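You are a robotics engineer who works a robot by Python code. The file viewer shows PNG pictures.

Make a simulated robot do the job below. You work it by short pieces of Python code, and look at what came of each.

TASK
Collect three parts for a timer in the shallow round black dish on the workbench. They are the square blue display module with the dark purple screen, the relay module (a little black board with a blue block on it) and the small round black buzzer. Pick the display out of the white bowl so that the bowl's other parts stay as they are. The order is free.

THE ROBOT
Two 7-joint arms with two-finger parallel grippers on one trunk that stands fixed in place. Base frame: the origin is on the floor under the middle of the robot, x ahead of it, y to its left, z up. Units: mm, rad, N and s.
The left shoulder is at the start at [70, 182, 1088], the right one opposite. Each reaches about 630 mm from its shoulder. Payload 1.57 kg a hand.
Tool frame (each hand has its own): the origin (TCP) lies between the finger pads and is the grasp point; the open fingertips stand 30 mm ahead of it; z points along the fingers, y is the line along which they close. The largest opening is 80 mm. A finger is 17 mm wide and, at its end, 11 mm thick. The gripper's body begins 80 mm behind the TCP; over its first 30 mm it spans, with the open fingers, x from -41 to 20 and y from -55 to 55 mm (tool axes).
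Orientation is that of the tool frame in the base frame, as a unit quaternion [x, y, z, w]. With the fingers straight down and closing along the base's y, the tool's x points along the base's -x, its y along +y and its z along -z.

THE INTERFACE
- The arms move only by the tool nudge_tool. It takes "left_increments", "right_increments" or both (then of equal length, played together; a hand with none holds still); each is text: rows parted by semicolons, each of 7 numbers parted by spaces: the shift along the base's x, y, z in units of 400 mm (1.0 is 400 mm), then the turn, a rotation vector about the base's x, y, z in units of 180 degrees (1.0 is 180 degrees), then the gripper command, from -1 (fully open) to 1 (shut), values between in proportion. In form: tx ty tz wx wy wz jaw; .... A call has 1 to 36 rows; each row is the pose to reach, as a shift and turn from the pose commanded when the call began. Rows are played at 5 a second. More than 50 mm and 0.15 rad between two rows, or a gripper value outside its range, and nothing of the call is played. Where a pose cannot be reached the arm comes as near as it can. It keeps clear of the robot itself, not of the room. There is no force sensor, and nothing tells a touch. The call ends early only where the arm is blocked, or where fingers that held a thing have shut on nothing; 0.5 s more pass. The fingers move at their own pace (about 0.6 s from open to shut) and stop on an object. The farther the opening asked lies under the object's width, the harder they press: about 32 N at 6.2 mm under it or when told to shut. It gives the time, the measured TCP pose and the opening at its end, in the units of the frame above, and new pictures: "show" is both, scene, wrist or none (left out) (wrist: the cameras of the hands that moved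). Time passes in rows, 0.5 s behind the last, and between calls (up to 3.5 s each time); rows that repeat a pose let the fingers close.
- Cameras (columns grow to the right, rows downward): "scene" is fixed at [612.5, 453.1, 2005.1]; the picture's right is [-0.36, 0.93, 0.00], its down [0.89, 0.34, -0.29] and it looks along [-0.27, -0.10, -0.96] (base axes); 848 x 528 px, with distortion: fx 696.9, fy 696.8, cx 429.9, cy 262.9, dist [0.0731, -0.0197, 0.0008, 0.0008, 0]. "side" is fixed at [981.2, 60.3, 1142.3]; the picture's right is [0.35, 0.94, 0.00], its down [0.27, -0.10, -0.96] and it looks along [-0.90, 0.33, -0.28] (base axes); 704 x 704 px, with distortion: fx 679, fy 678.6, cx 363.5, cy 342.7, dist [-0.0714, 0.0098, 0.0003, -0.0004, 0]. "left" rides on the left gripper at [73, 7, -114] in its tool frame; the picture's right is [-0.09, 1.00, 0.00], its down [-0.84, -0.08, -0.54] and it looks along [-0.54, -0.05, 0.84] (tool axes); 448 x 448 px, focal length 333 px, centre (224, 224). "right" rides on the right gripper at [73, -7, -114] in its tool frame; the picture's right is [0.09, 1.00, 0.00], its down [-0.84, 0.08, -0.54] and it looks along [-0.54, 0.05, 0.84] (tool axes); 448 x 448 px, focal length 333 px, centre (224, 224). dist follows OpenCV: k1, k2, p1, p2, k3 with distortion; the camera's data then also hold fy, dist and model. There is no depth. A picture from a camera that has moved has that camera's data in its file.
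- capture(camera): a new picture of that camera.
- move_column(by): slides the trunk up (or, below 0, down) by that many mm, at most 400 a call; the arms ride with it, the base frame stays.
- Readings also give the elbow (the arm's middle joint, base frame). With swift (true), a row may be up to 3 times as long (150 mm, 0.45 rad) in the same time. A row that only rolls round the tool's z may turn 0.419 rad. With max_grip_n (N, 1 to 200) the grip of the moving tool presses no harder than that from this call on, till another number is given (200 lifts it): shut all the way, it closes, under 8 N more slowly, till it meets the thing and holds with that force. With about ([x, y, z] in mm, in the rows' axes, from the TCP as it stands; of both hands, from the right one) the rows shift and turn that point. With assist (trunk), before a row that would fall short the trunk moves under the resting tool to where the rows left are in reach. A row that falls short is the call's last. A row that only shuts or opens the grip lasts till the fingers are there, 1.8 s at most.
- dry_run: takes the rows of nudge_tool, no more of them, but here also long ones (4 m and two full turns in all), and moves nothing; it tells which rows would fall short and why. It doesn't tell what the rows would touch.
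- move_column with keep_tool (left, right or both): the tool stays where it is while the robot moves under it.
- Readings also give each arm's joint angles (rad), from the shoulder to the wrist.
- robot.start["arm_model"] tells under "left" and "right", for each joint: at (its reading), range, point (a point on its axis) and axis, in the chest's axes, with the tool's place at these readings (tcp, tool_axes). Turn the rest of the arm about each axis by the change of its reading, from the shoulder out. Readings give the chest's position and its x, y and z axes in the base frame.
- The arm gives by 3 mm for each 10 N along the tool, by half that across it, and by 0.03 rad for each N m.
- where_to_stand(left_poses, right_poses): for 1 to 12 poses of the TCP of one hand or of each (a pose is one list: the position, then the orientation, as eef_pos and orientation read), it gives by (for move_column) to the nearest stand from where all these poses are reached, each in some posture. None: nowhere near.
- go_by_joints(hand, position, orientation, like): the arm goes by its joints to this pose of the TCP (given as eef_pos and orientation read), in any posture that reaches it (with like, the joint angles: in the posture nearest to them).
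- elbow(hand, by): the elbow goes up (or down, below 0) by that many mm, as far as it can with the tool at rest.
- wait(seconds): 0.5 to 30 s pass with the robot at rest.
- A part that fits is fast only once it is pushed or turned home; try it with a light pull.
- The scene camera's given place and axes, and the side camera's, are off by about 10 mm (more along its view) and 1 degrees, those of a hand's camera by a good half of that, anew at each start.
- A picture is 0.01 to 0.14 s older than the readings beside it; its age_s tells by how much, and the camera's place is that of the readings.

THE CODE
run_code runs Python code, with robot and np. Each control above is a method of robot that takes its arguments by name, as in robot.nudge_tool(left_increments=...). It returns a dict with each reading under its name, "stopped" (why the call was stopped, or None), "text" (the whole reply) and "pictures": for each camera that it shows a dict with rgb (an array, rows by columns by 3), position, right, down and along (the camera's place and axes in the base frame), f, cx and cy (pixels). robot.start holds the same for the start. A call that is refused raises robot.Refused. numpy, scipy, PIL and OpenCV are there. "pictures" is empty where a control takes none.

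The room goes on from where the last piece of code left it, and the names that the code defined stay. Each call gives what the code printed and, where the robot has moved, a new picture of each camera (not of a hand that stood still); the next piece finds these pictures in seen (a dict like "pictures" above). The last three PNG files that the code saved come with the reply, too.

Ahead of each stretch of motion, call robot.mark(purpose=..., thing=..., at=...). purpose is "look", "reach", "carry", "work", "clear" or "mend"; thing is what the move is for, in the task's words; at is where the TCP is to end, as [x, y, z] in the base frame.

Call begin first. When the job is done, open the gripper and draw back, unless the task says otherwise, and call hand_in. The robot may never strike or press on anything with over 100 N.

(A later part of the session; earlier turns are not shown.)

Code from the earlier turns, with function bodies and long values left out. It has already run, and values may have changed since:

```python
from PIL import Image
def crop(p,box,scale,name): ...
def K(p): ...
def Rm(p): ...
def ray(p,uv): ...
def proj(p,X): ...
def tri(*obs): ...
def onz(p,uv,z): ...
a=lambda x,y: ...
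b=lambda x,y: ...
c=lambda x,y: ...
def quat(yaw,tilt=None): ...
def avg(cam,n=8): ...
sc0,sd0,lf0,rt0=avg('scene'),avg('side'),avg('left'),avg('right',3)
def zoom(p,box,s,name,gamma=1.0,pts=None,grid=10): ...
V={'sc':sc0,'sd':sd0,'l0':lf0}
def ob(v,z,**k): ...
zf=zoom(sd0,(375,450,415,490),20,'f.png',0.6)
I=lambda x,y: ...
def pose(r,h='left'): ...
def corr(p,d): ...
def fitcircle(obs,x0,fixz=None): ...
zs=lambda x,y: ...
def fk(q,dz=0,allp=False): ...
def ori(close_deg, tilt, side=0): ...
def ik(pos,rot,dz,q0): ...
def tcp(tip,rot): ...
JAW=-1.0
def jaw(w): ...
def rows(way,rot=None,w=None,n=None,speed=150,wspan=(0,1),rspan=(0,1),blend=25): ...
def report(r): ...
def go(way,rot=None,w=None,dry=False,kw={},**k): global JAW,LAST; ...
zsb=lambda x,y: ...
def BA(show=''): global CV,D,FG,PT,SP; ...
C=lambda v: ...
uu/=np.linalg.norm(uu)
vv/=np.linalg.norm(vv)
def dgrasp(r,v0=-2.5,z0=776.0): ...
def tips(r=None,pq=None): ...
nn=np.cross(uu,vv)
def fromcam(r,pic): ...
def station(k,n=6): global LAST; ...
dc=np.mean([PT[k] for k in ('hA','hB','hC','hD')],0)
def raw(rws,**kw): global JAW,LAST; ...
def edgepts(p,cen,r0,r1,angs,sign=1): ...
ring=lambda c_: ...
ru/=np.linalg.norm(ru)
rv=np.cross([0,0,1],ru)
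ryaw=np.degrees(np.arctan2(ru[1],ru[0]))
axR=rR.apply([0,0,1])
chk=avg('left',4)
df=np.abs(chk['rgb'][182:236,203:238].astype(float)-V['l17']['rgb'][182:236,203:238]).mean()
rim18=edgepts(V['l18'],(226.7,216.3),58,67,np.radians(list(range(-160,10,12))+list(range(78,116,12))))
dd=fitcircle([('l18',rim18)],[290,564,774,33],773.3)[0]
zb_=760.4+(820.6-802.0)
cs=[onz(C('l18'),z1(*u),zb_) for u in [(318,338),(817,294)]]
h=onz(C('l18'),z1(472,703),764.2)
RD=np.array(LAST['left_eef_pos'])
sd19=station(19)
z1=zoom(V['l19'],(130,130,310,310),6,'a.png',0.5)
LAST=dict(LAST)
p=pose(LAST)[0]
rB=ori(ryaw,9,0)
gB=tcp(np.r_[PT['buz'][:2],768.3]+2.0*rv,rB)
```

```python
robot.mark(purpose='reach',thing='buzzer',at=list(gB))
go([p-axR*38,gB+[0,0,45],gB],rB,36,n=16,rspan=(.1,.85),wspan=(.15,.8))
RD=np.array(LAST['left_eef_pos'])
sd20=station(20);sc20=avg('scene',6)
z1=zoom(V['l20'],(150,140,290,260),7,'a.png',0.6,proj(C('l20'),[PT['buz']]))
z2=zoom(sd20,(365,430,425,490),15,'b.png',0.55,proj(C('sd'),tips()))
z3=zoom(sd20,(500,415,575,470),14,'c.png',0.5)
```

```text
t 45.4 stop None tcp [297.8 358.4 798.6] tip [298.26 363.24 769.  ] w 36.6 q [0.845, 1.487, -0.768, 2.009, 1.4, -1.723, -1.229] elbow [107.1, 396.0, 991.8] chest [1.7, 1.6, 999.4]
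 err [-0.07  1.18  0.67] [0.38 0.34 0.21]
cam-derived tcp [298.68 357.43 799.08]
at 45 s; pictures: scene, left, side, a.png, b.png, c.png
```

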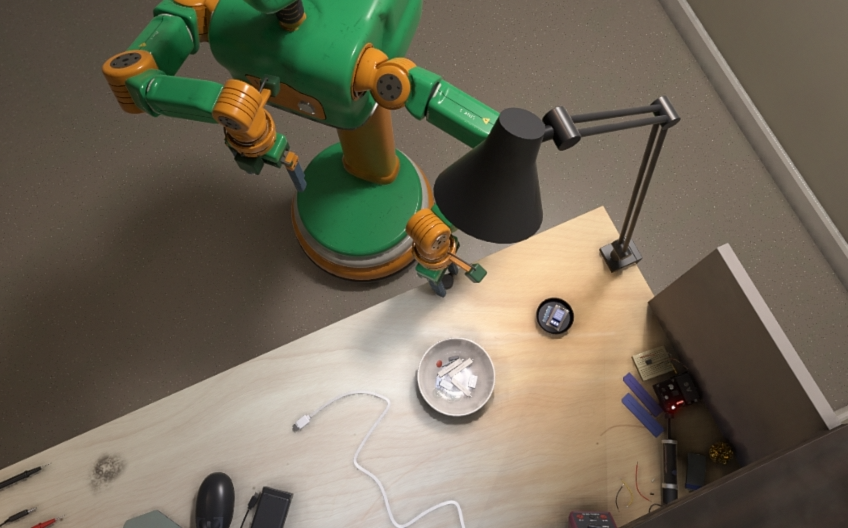

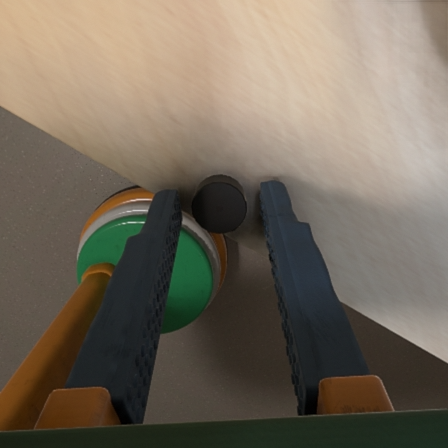

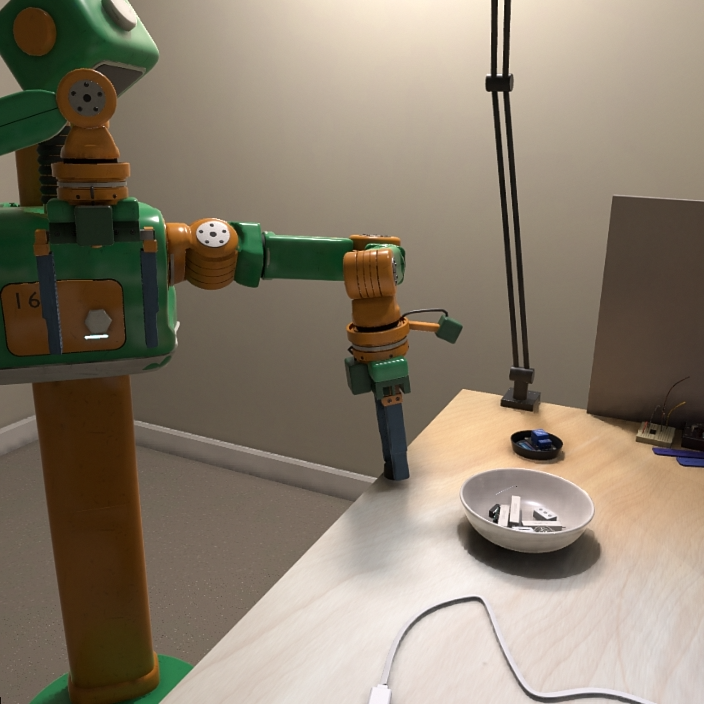

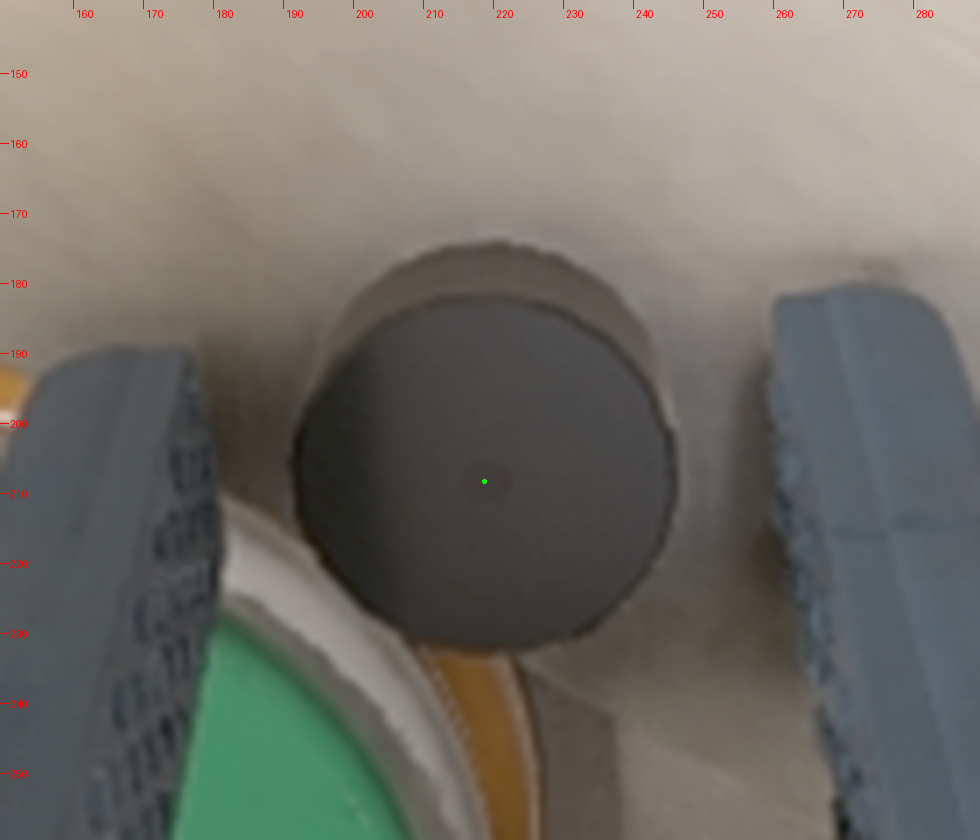

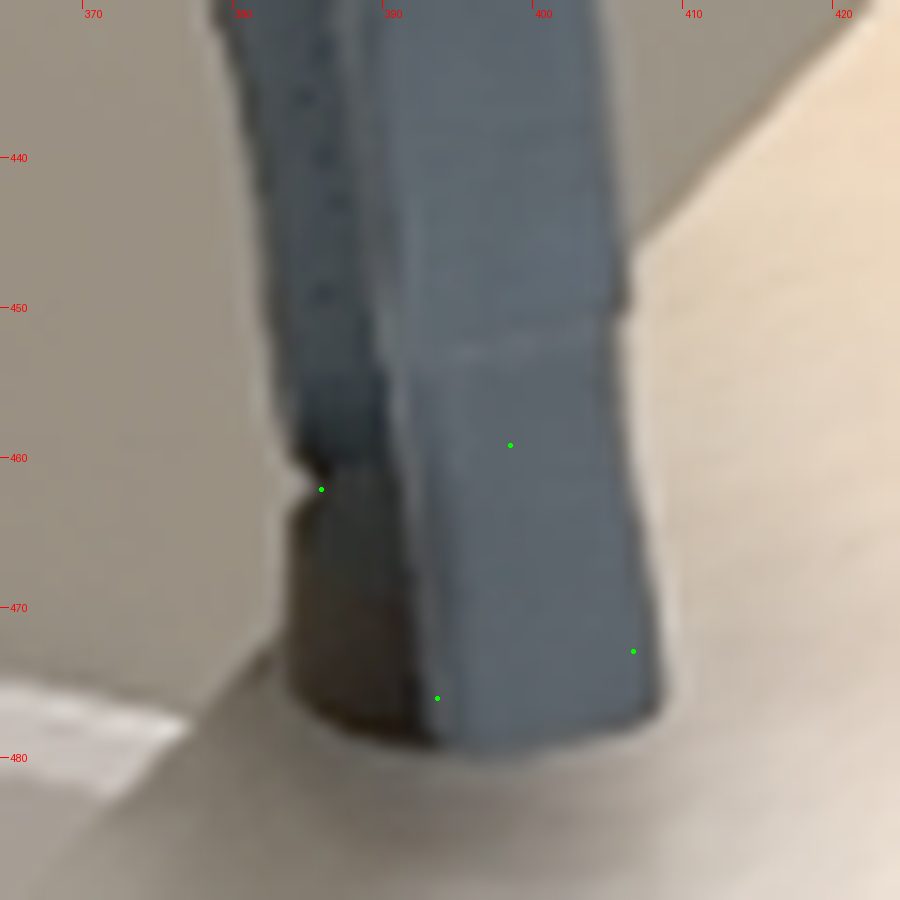

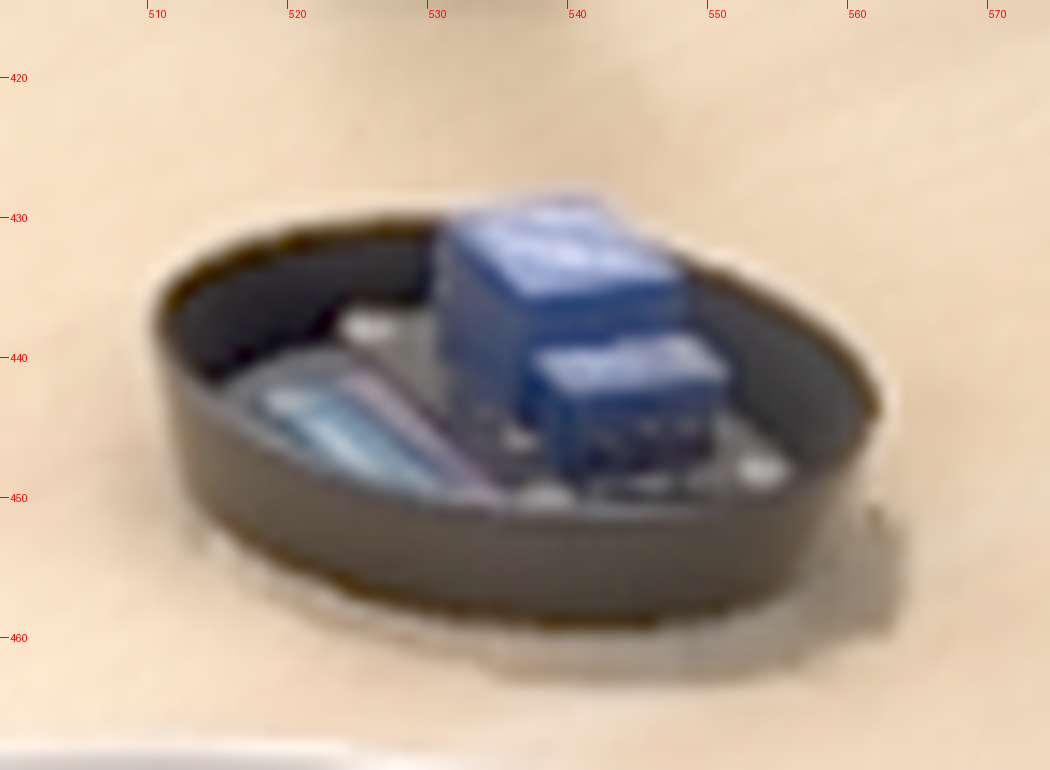

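```python
p=(np.array(LAST['left_eef_pos'])+RD)/2+[0,0,-1.8]
raw([(0,0,-1.8,JAW),(0,0,-1.8,1)],max_grip_n=20)
print(p)
if 22<LAST['left_grip_width']<26.5:
    gB=p.copy();LAST=dict(LAST);LAST['left_eef_pos']=p
    DC=np.array([290.6,565.3,0]);offB=np.array([298.3,360.1,0])-[p[0],p[1],0]
    tgt=DC-16.6*rv-offB;tgt[2]=p[2]+19
    robot.mark(purpose='carry',thing='buzzer',at=list(tgt-[0,0,10]))
    go([p+[2,4,12],tgt+[1,-60,2],tgt],None,None,n=16,blend=20)
    RD=np.array(LAST['left_eef_pos'])
    sd21=station(21)
    z1=zoom(V['l21'],(130,90,310,270),6,'a.png',0.5)
    z2=zoom(sd21,(490,395,590,470),12,'b.png',0.55)
```

```text
t 46.4 stop None tcp [299.3 356.7 797.5] tip [299.79 361.5  767.89] w 24.6 q [0.841, 1.485, -0.771, 2.009, 1.398, -1.721, -1.225] elbow [105.4, 396.8, 987.8] chest [0.6, 1.9, 1000.0]
[298.24 357.92 797.04]
t 50.5 stop None tcp [288.  545.8 814.2] tip [288.7  550.54 784.59] w 24.6 q [0.976, 1.417, -0.658, 0.979, 1.185, -1.686, -2.232] elbow [118.7, 397.3, 986.7] chest [2.4, 2.0, 998.9]
 err [-0.23 -0.88 -1.84] None
cam-derived tcp [288.2  546.64 814.47]
at 51 s; pictures: scene, left, side, a.png, b.png
```

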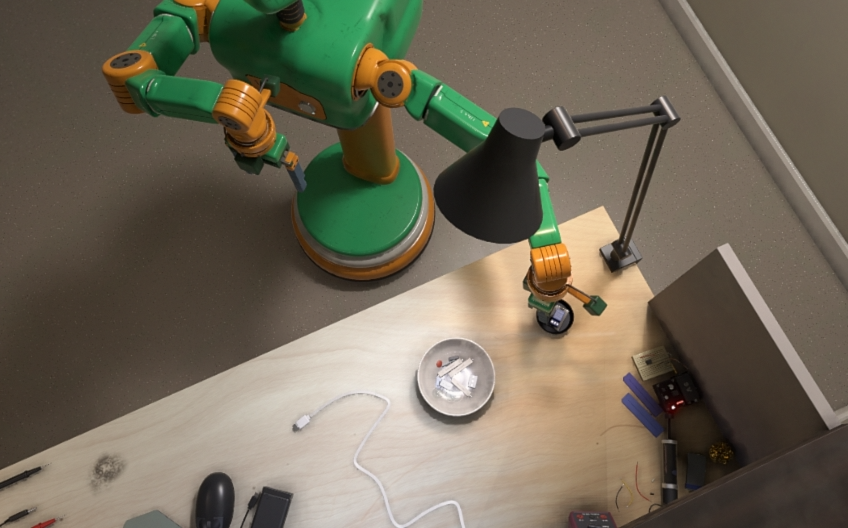

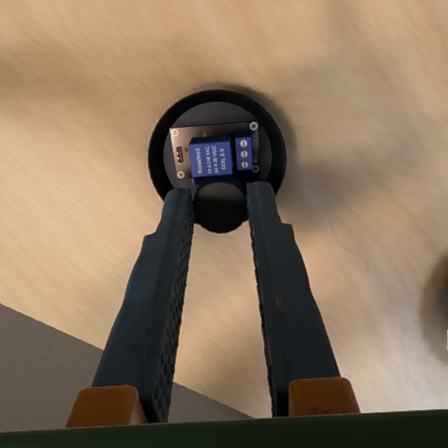

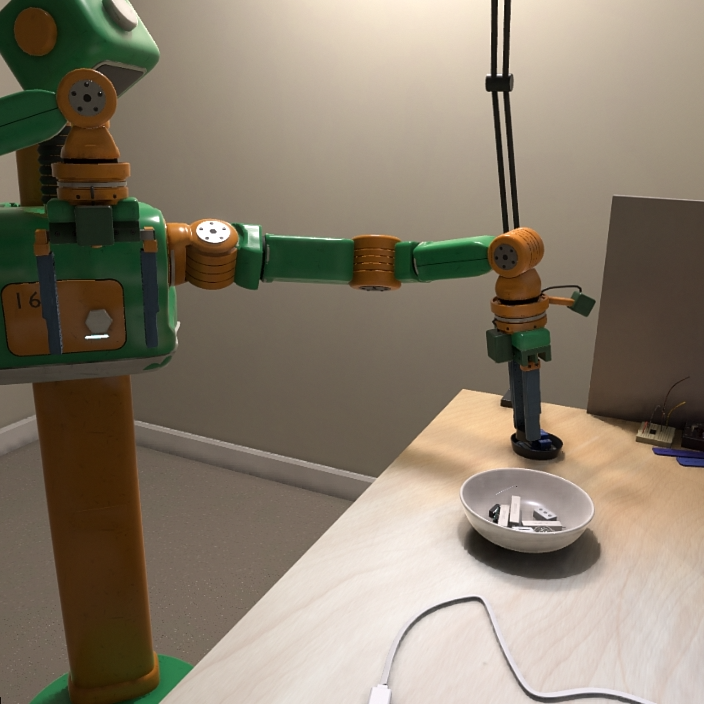

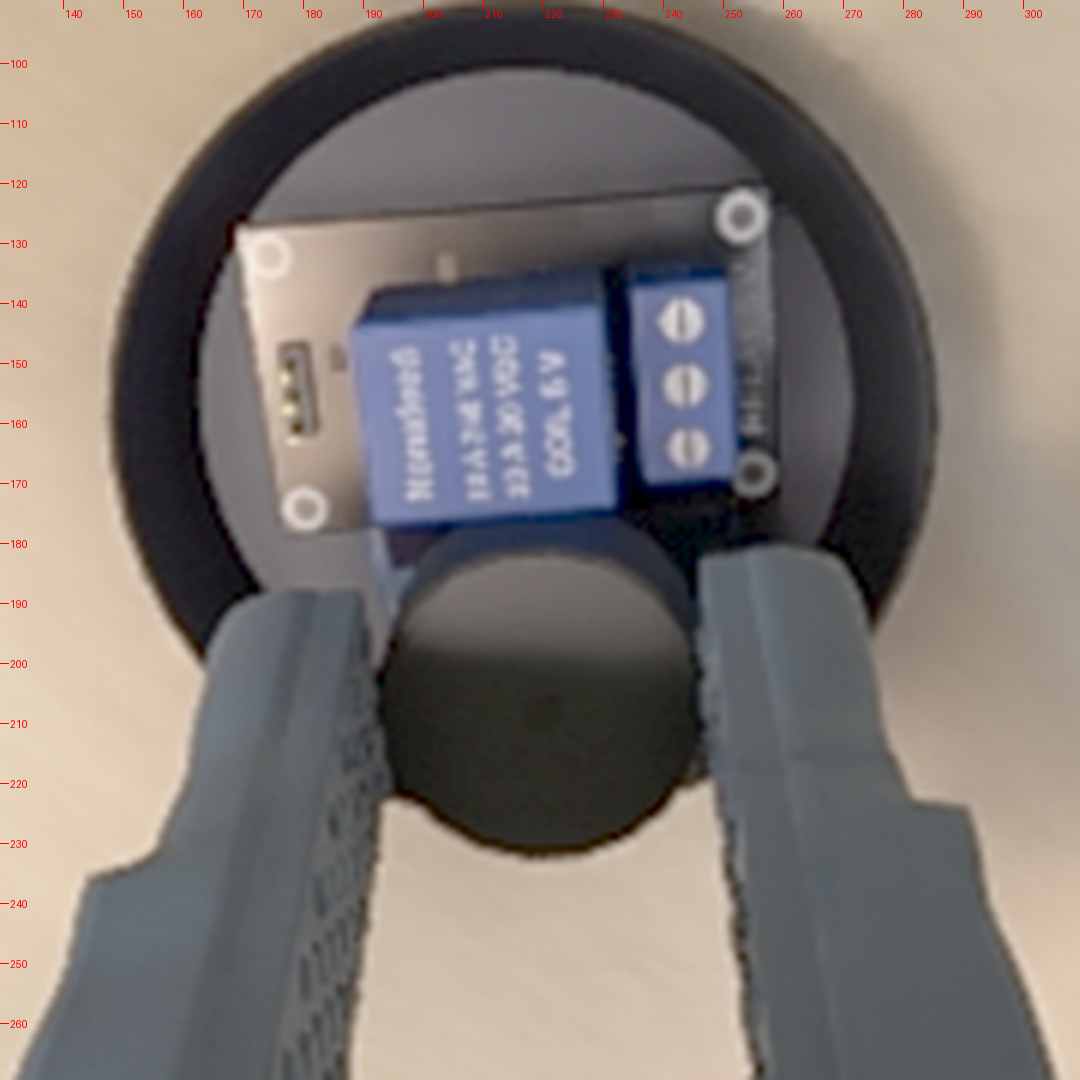

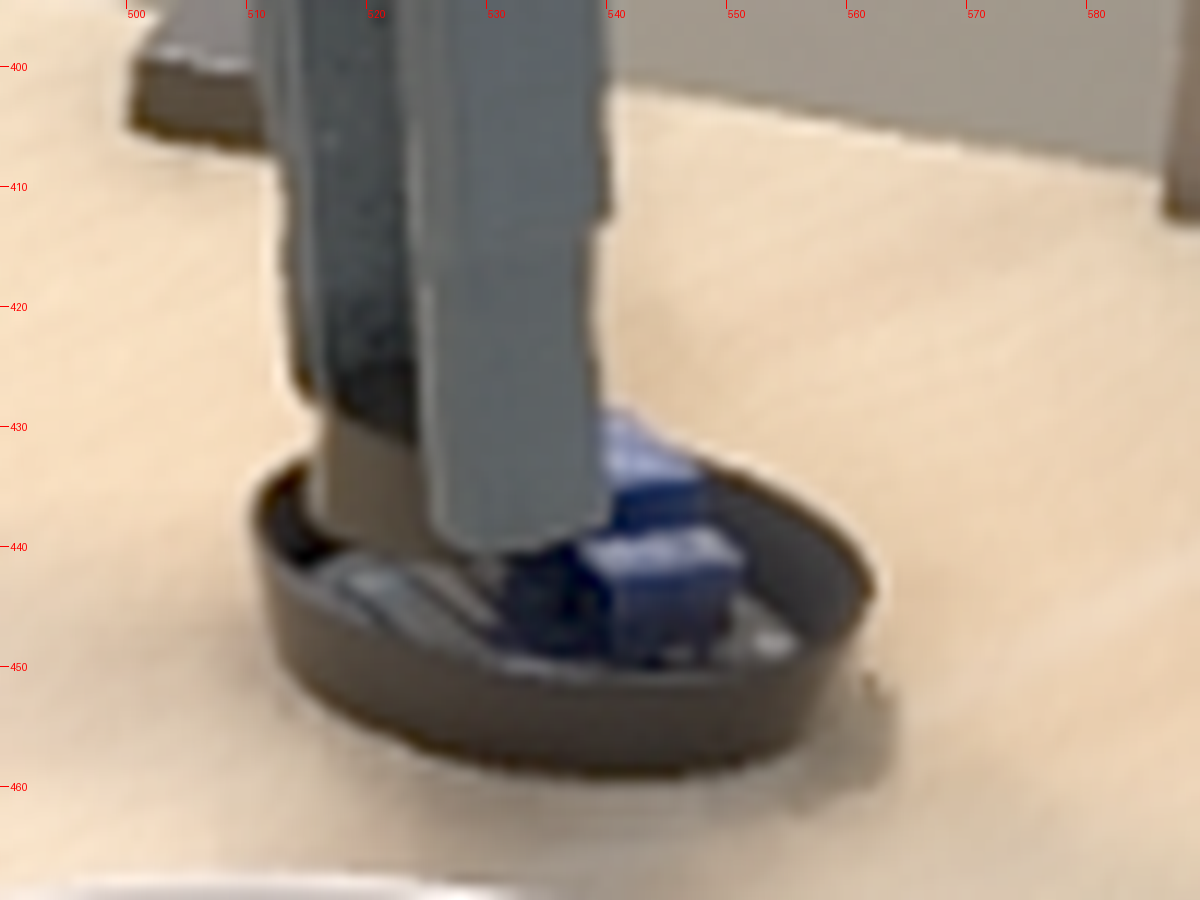

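```python
rimp=[z1(*u) for u in [(108,420),(150,590),(135,255),(250,95),(420,14),(640,12),(800,108),(905,262),(938,420),(890,605)]]
dd=fitcircle([('l21',rimp)],[290,564,774,33],773.3);print(dd);dd=dd[0];o_=np.array([dd[0],dd[1],0]);B3=np.c_[ru,rv,[0,0,1]]
for z in (789,790.5,792):
    bb=fitcircle([('l21',[z1(*u) for u in [(381,700),(702,700),(540,552),(545,858),(430,598),(655,600),(440,825)]])],[288,549,790,12],z)[0];print(z,(bb[:3]-o_)@B3,bb[3])
for n,u,z in [('board',(284,533),767.7),('board',(237,226),769),('board',(770,184),769),('blk',(372,528),783.6),('blk',(618,510),783.6),('term',(645,486),778)]: print(n,(onz(C('l21'),z1(*u),z)-o_)@B3)
print((tips()-o_)@B3)
```

```text
(array([290.22, 566.36, 774.03,  33.65]), np.float64(0.36))
789 [  0.48 -17.31 791.9 ] 12.539348820941324
790.5 [  0.57 -16.74 790.  ] 12.409571706979552
792 [  0.66 -16.18 790.  ] 12.279723998033711
board [-21.34  -7.29 767.7 ]
board [-21.3   18.47 769.  ]
board [ 21.35  18.17 769.  ]
blk [-11.58  -3.18 783.6 ]
blk [  7.53  -3.3  783.6 ]
term [  9.76  -3.03 778.  ]
[[-11.58 -22.98 783.59]
 [ 13.02 -22.85 783.57]
 [-11.66  -7.19 786.15]
 [ 12.94  -7.06 786.12]]
at 51 s; pictures: none, as the robot has not moved
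```

```python
p=pose(LAST)[0]
go([p+0.55*rv-0.4*ru+[0,0,-8.6]],None,None,n=5)
robot.mark(purpose='clear',thing='buzzer',at=[280,470,900])
raw([(0,0,0,jaw(32))])
sd22=station(22)
z1=zoom(V['l22'],(130,90,310,270),6,'a.png',0.45)
z2=zoom(sd22,(490,395,590,470),12,'b.png',0.5)
```

```text
t 51.8 stop None tcp [288.1 546.8 807.3] tip [288.8  551.54 777.69] w 24.6 q [0.934, 1.424, -0.665, 0.986, 1.215, -1.648, -2.22] elbow [117.3, 399.0, 985.3] chest [2.5, 2.1, 998.9]
 err [ 0.22 -0.44  1.43] None
t 52.4 stop None tcp [287.8 546.5 806.8] tip [288.46 551.2  777.18] w 31.4 q [0.932, 1.424, -0.665, 0.984, 1.216, -1.648, -2.222] elbow [117.3, 399.0, 985.3] chest [2.4, 2.0, 998.9]
cam-derived tcp [288.36 545.57 805.91]
at 52 s; pictures: scene, left, side, a.png, b.png
```

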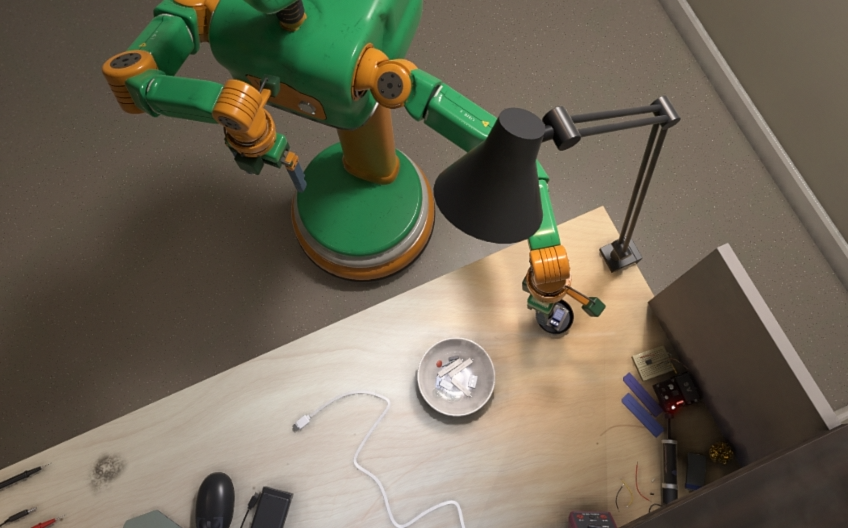

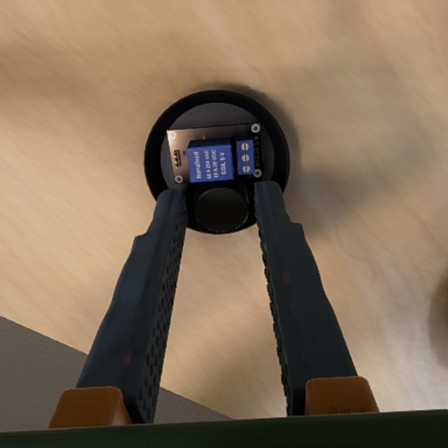

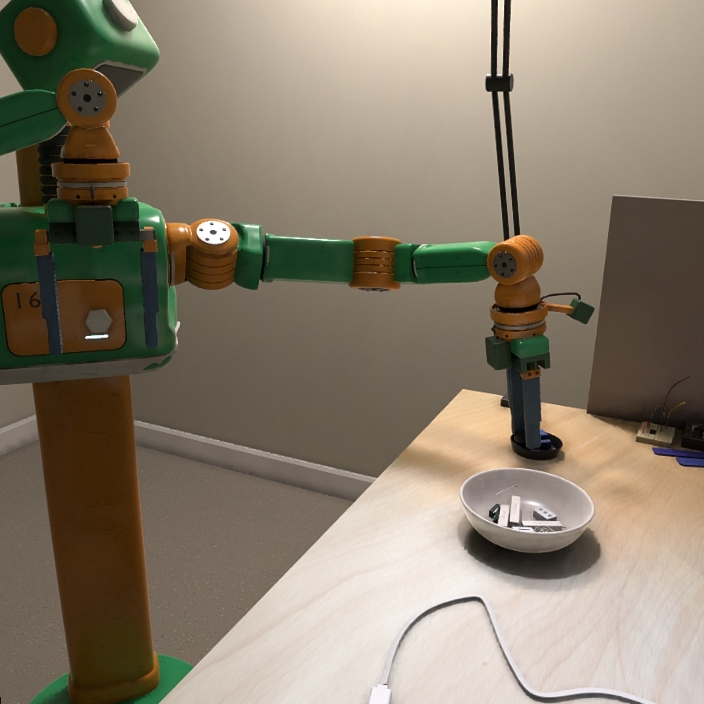

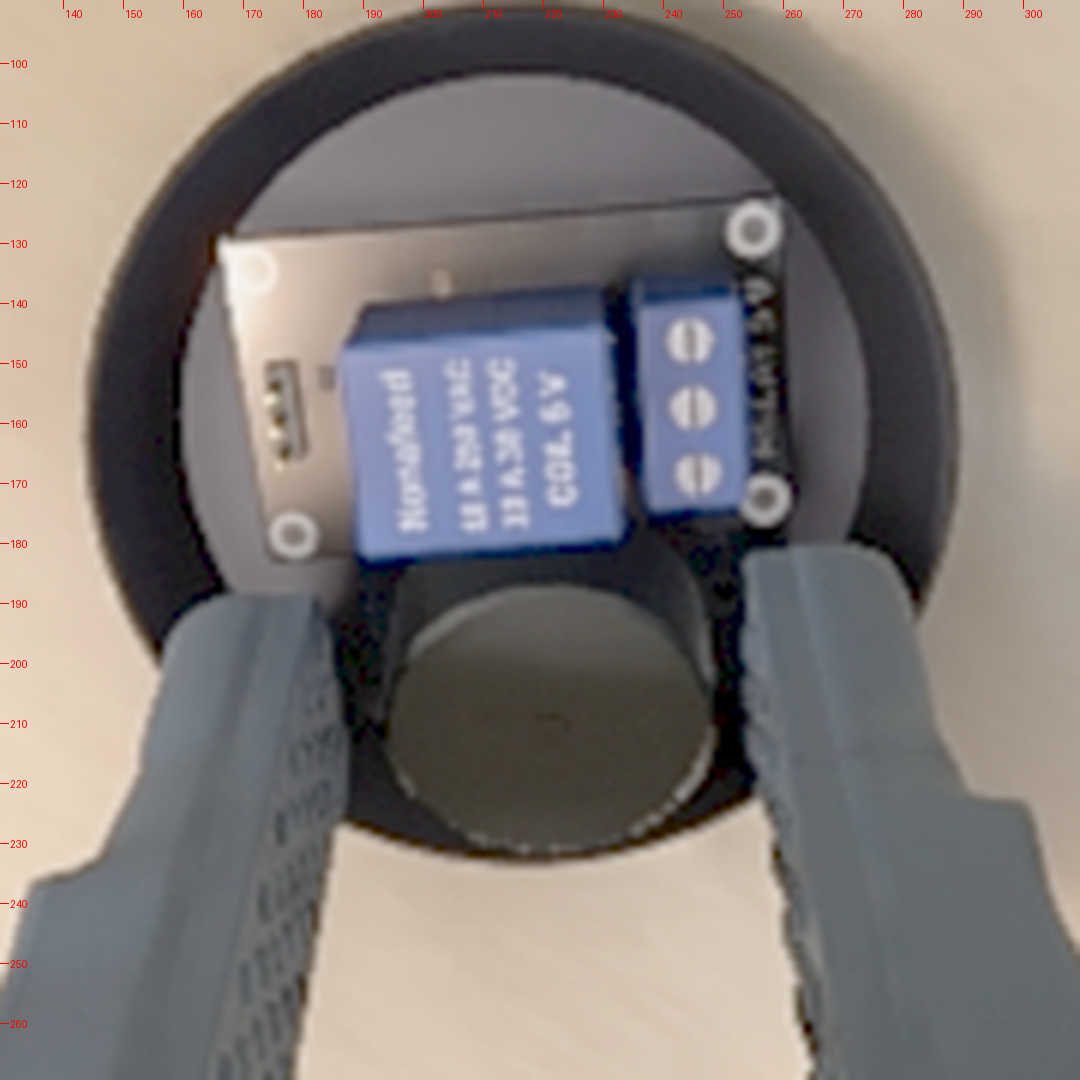

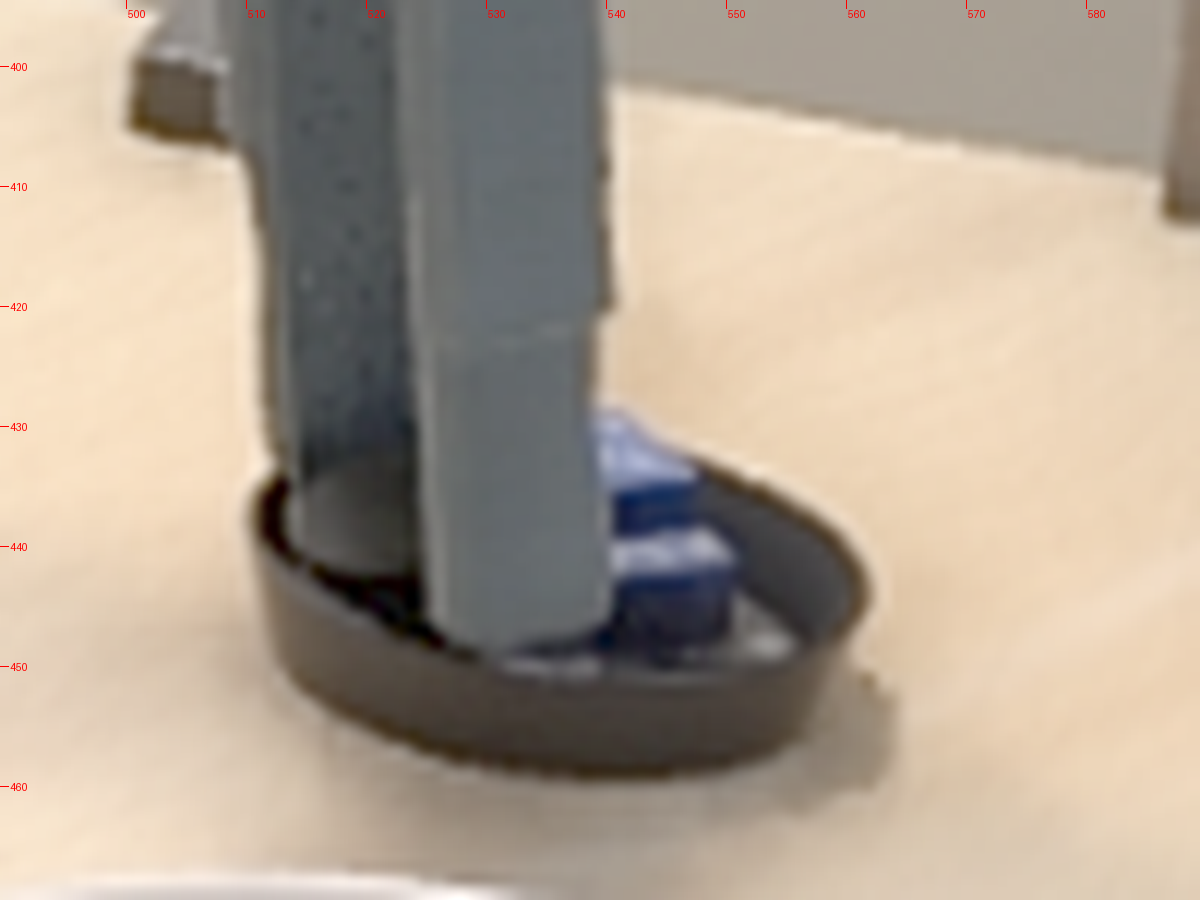

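```python
p=pose(LAST)[0]
robot.mark(purpose='clear',thing='buzzer',at=[285,470,900])
go([p+[0,0,55],[285,470,900]],ori(ryaw,18,4),80,n=11,wspan=(.25,.9),rspan=(.25,1))
sd23=station(23);sc23=avg('scene',6)
zoom(sd23,(500,415,575,470),14,'a.png',0.5)
u=proj(C('l23'),[290.5,565.3,770])[0].astype(int);print(u)
zoom(V['l23'],(u[0]-70,max(0,u[1]-70),u[0]+70,max(0,u[1]-70)+140),6,'b.png',0.5)
cr=lambda p,b_,s:np.array(Image.fromarray(p['rgb']).crop(b_).resize(((b_[2]-b_[0])*s,(b_[3]-b_[1])*s),Image.LANCZOS))
Image.fromarray(np.vstack([np.hstack([cr(x,(410,285,590,425),4) for x in (sc0,sc23)]),np.hstack([cr(x,(445,420,625,560),4) for x in (sd0,sd23)])])).save('c.png')
```

```text
t 55.1 stop None tcp [283.1 471.  902. ] tip [286.36 480.1  873.6 ] w 79.9 q [1.03, 1.651, -0.599, 1.705, 1.34, -1.89, -1.724] elbow [73.0, 403.6, 1015.7] chest [2.2, 1.7, 998.9]
 err [-1.9  1.   2. ] [ 0.39 -0.03  0.06]
cam-derived tcp [284.96 471.06 901.34]
[190  59]
at 55 s; pictures: scene, left, side, a.png, b.png, c.png
```

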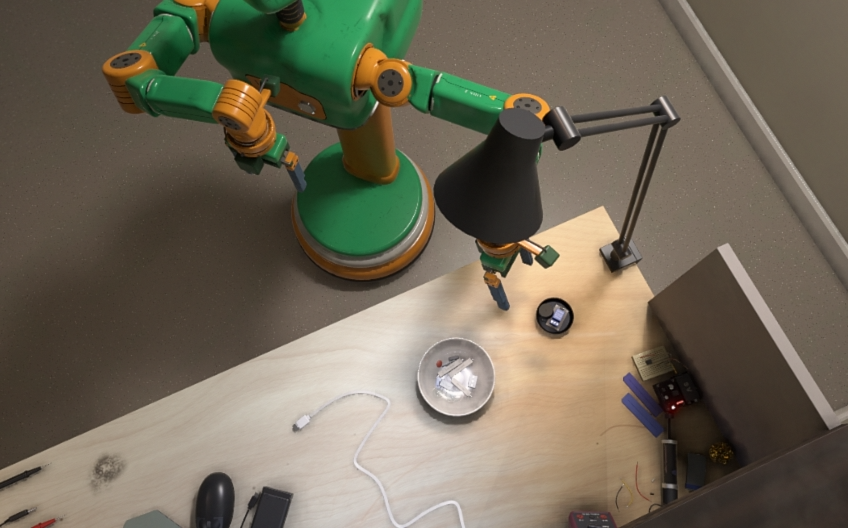

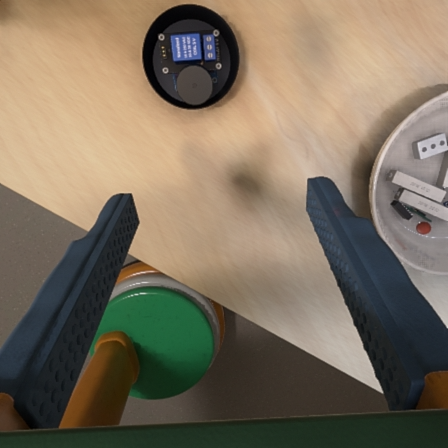

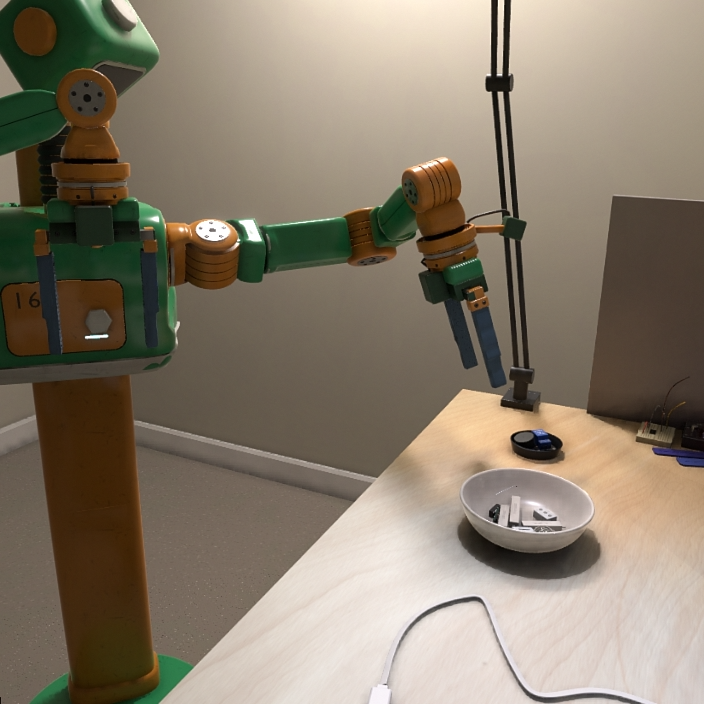

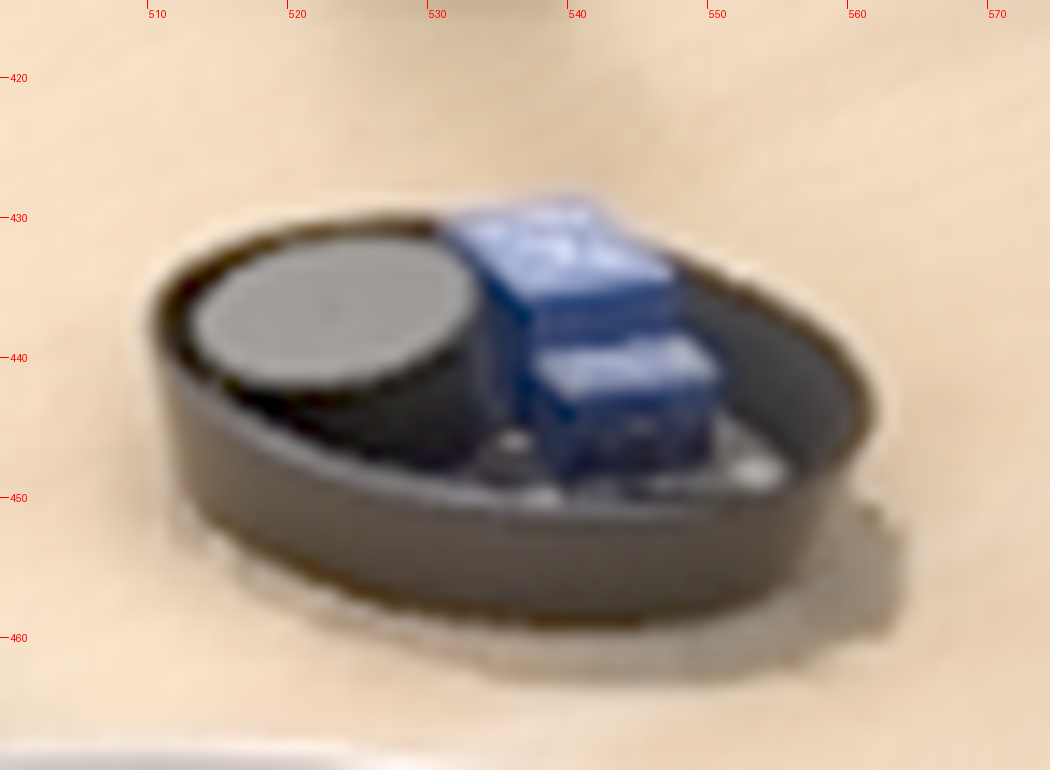

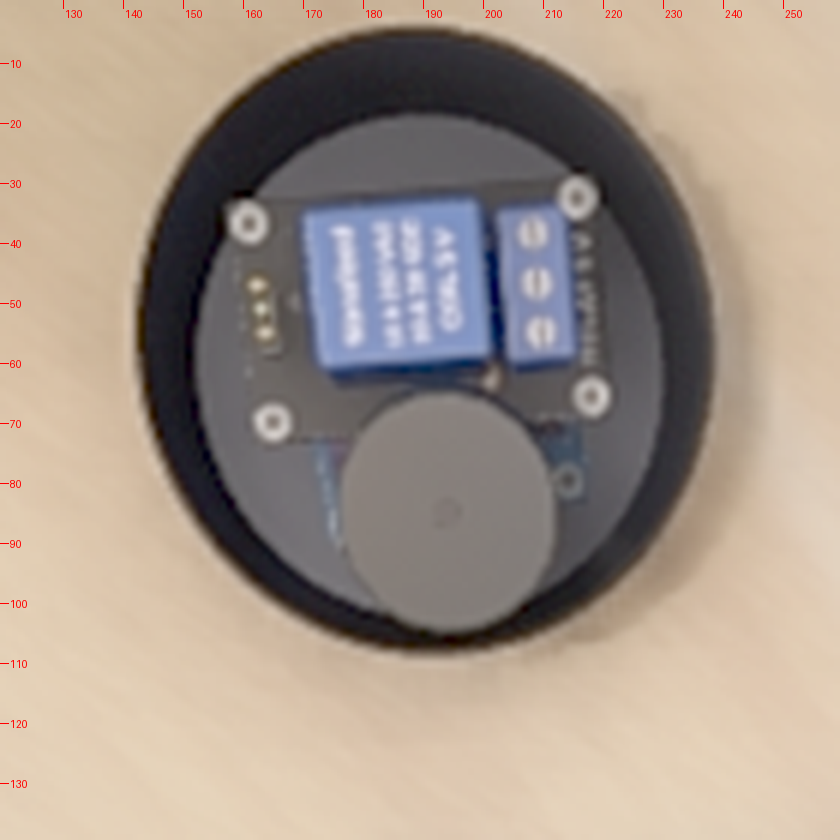

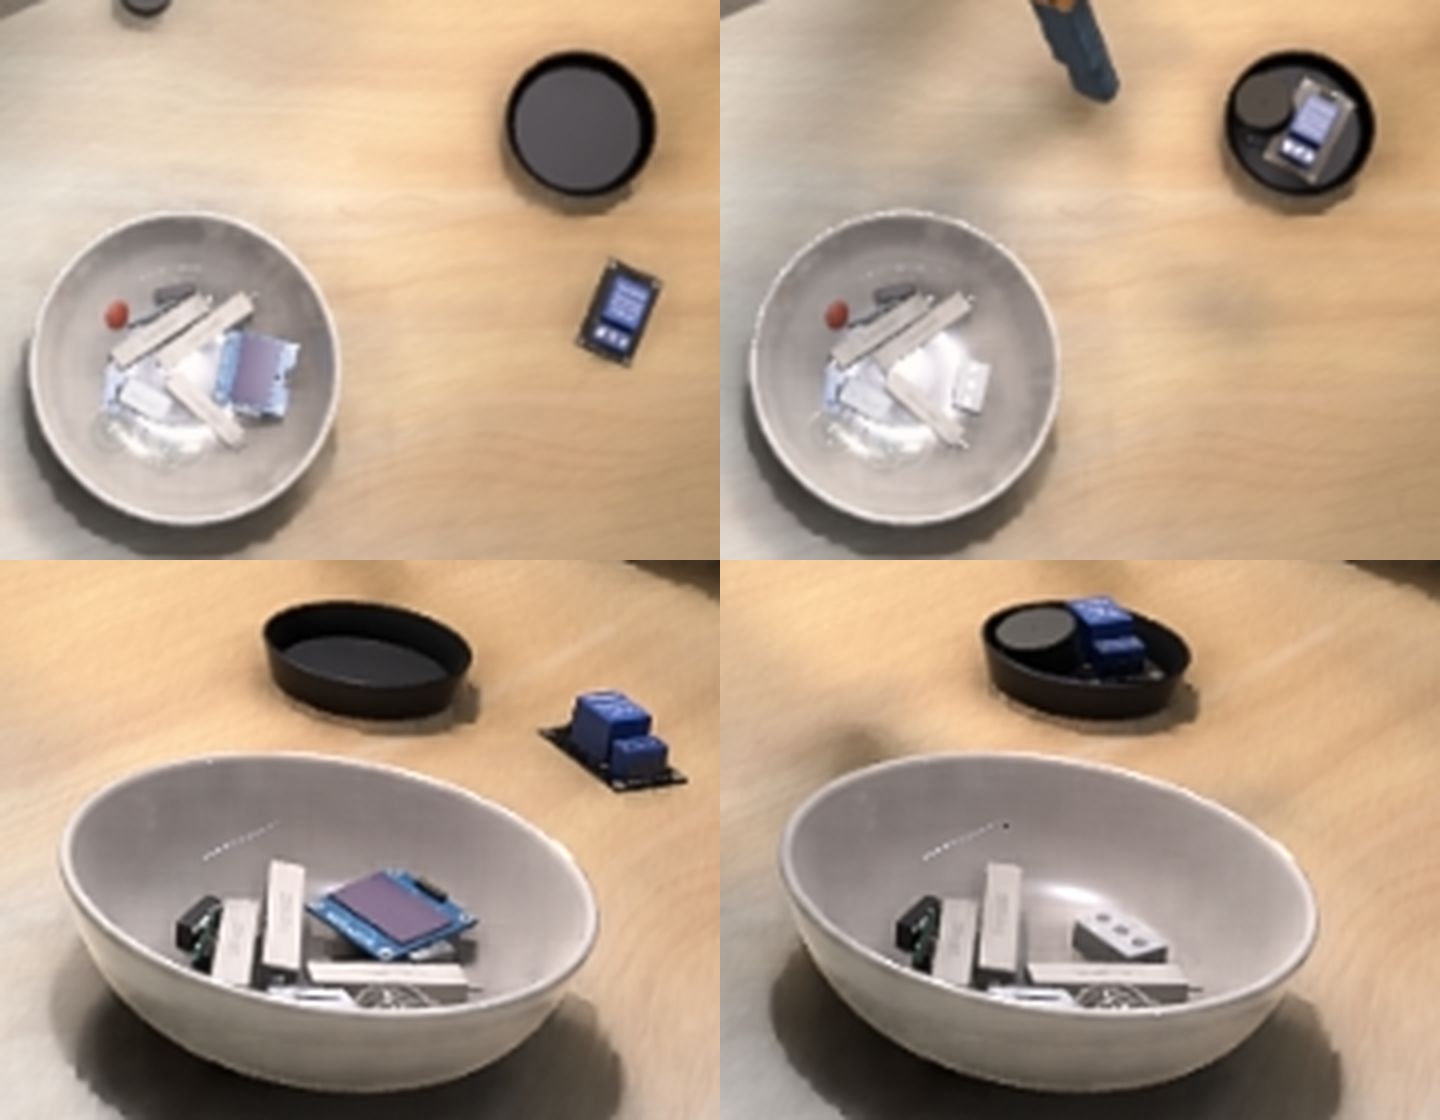

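Request:
hand_in()

```text
Handed in.
```

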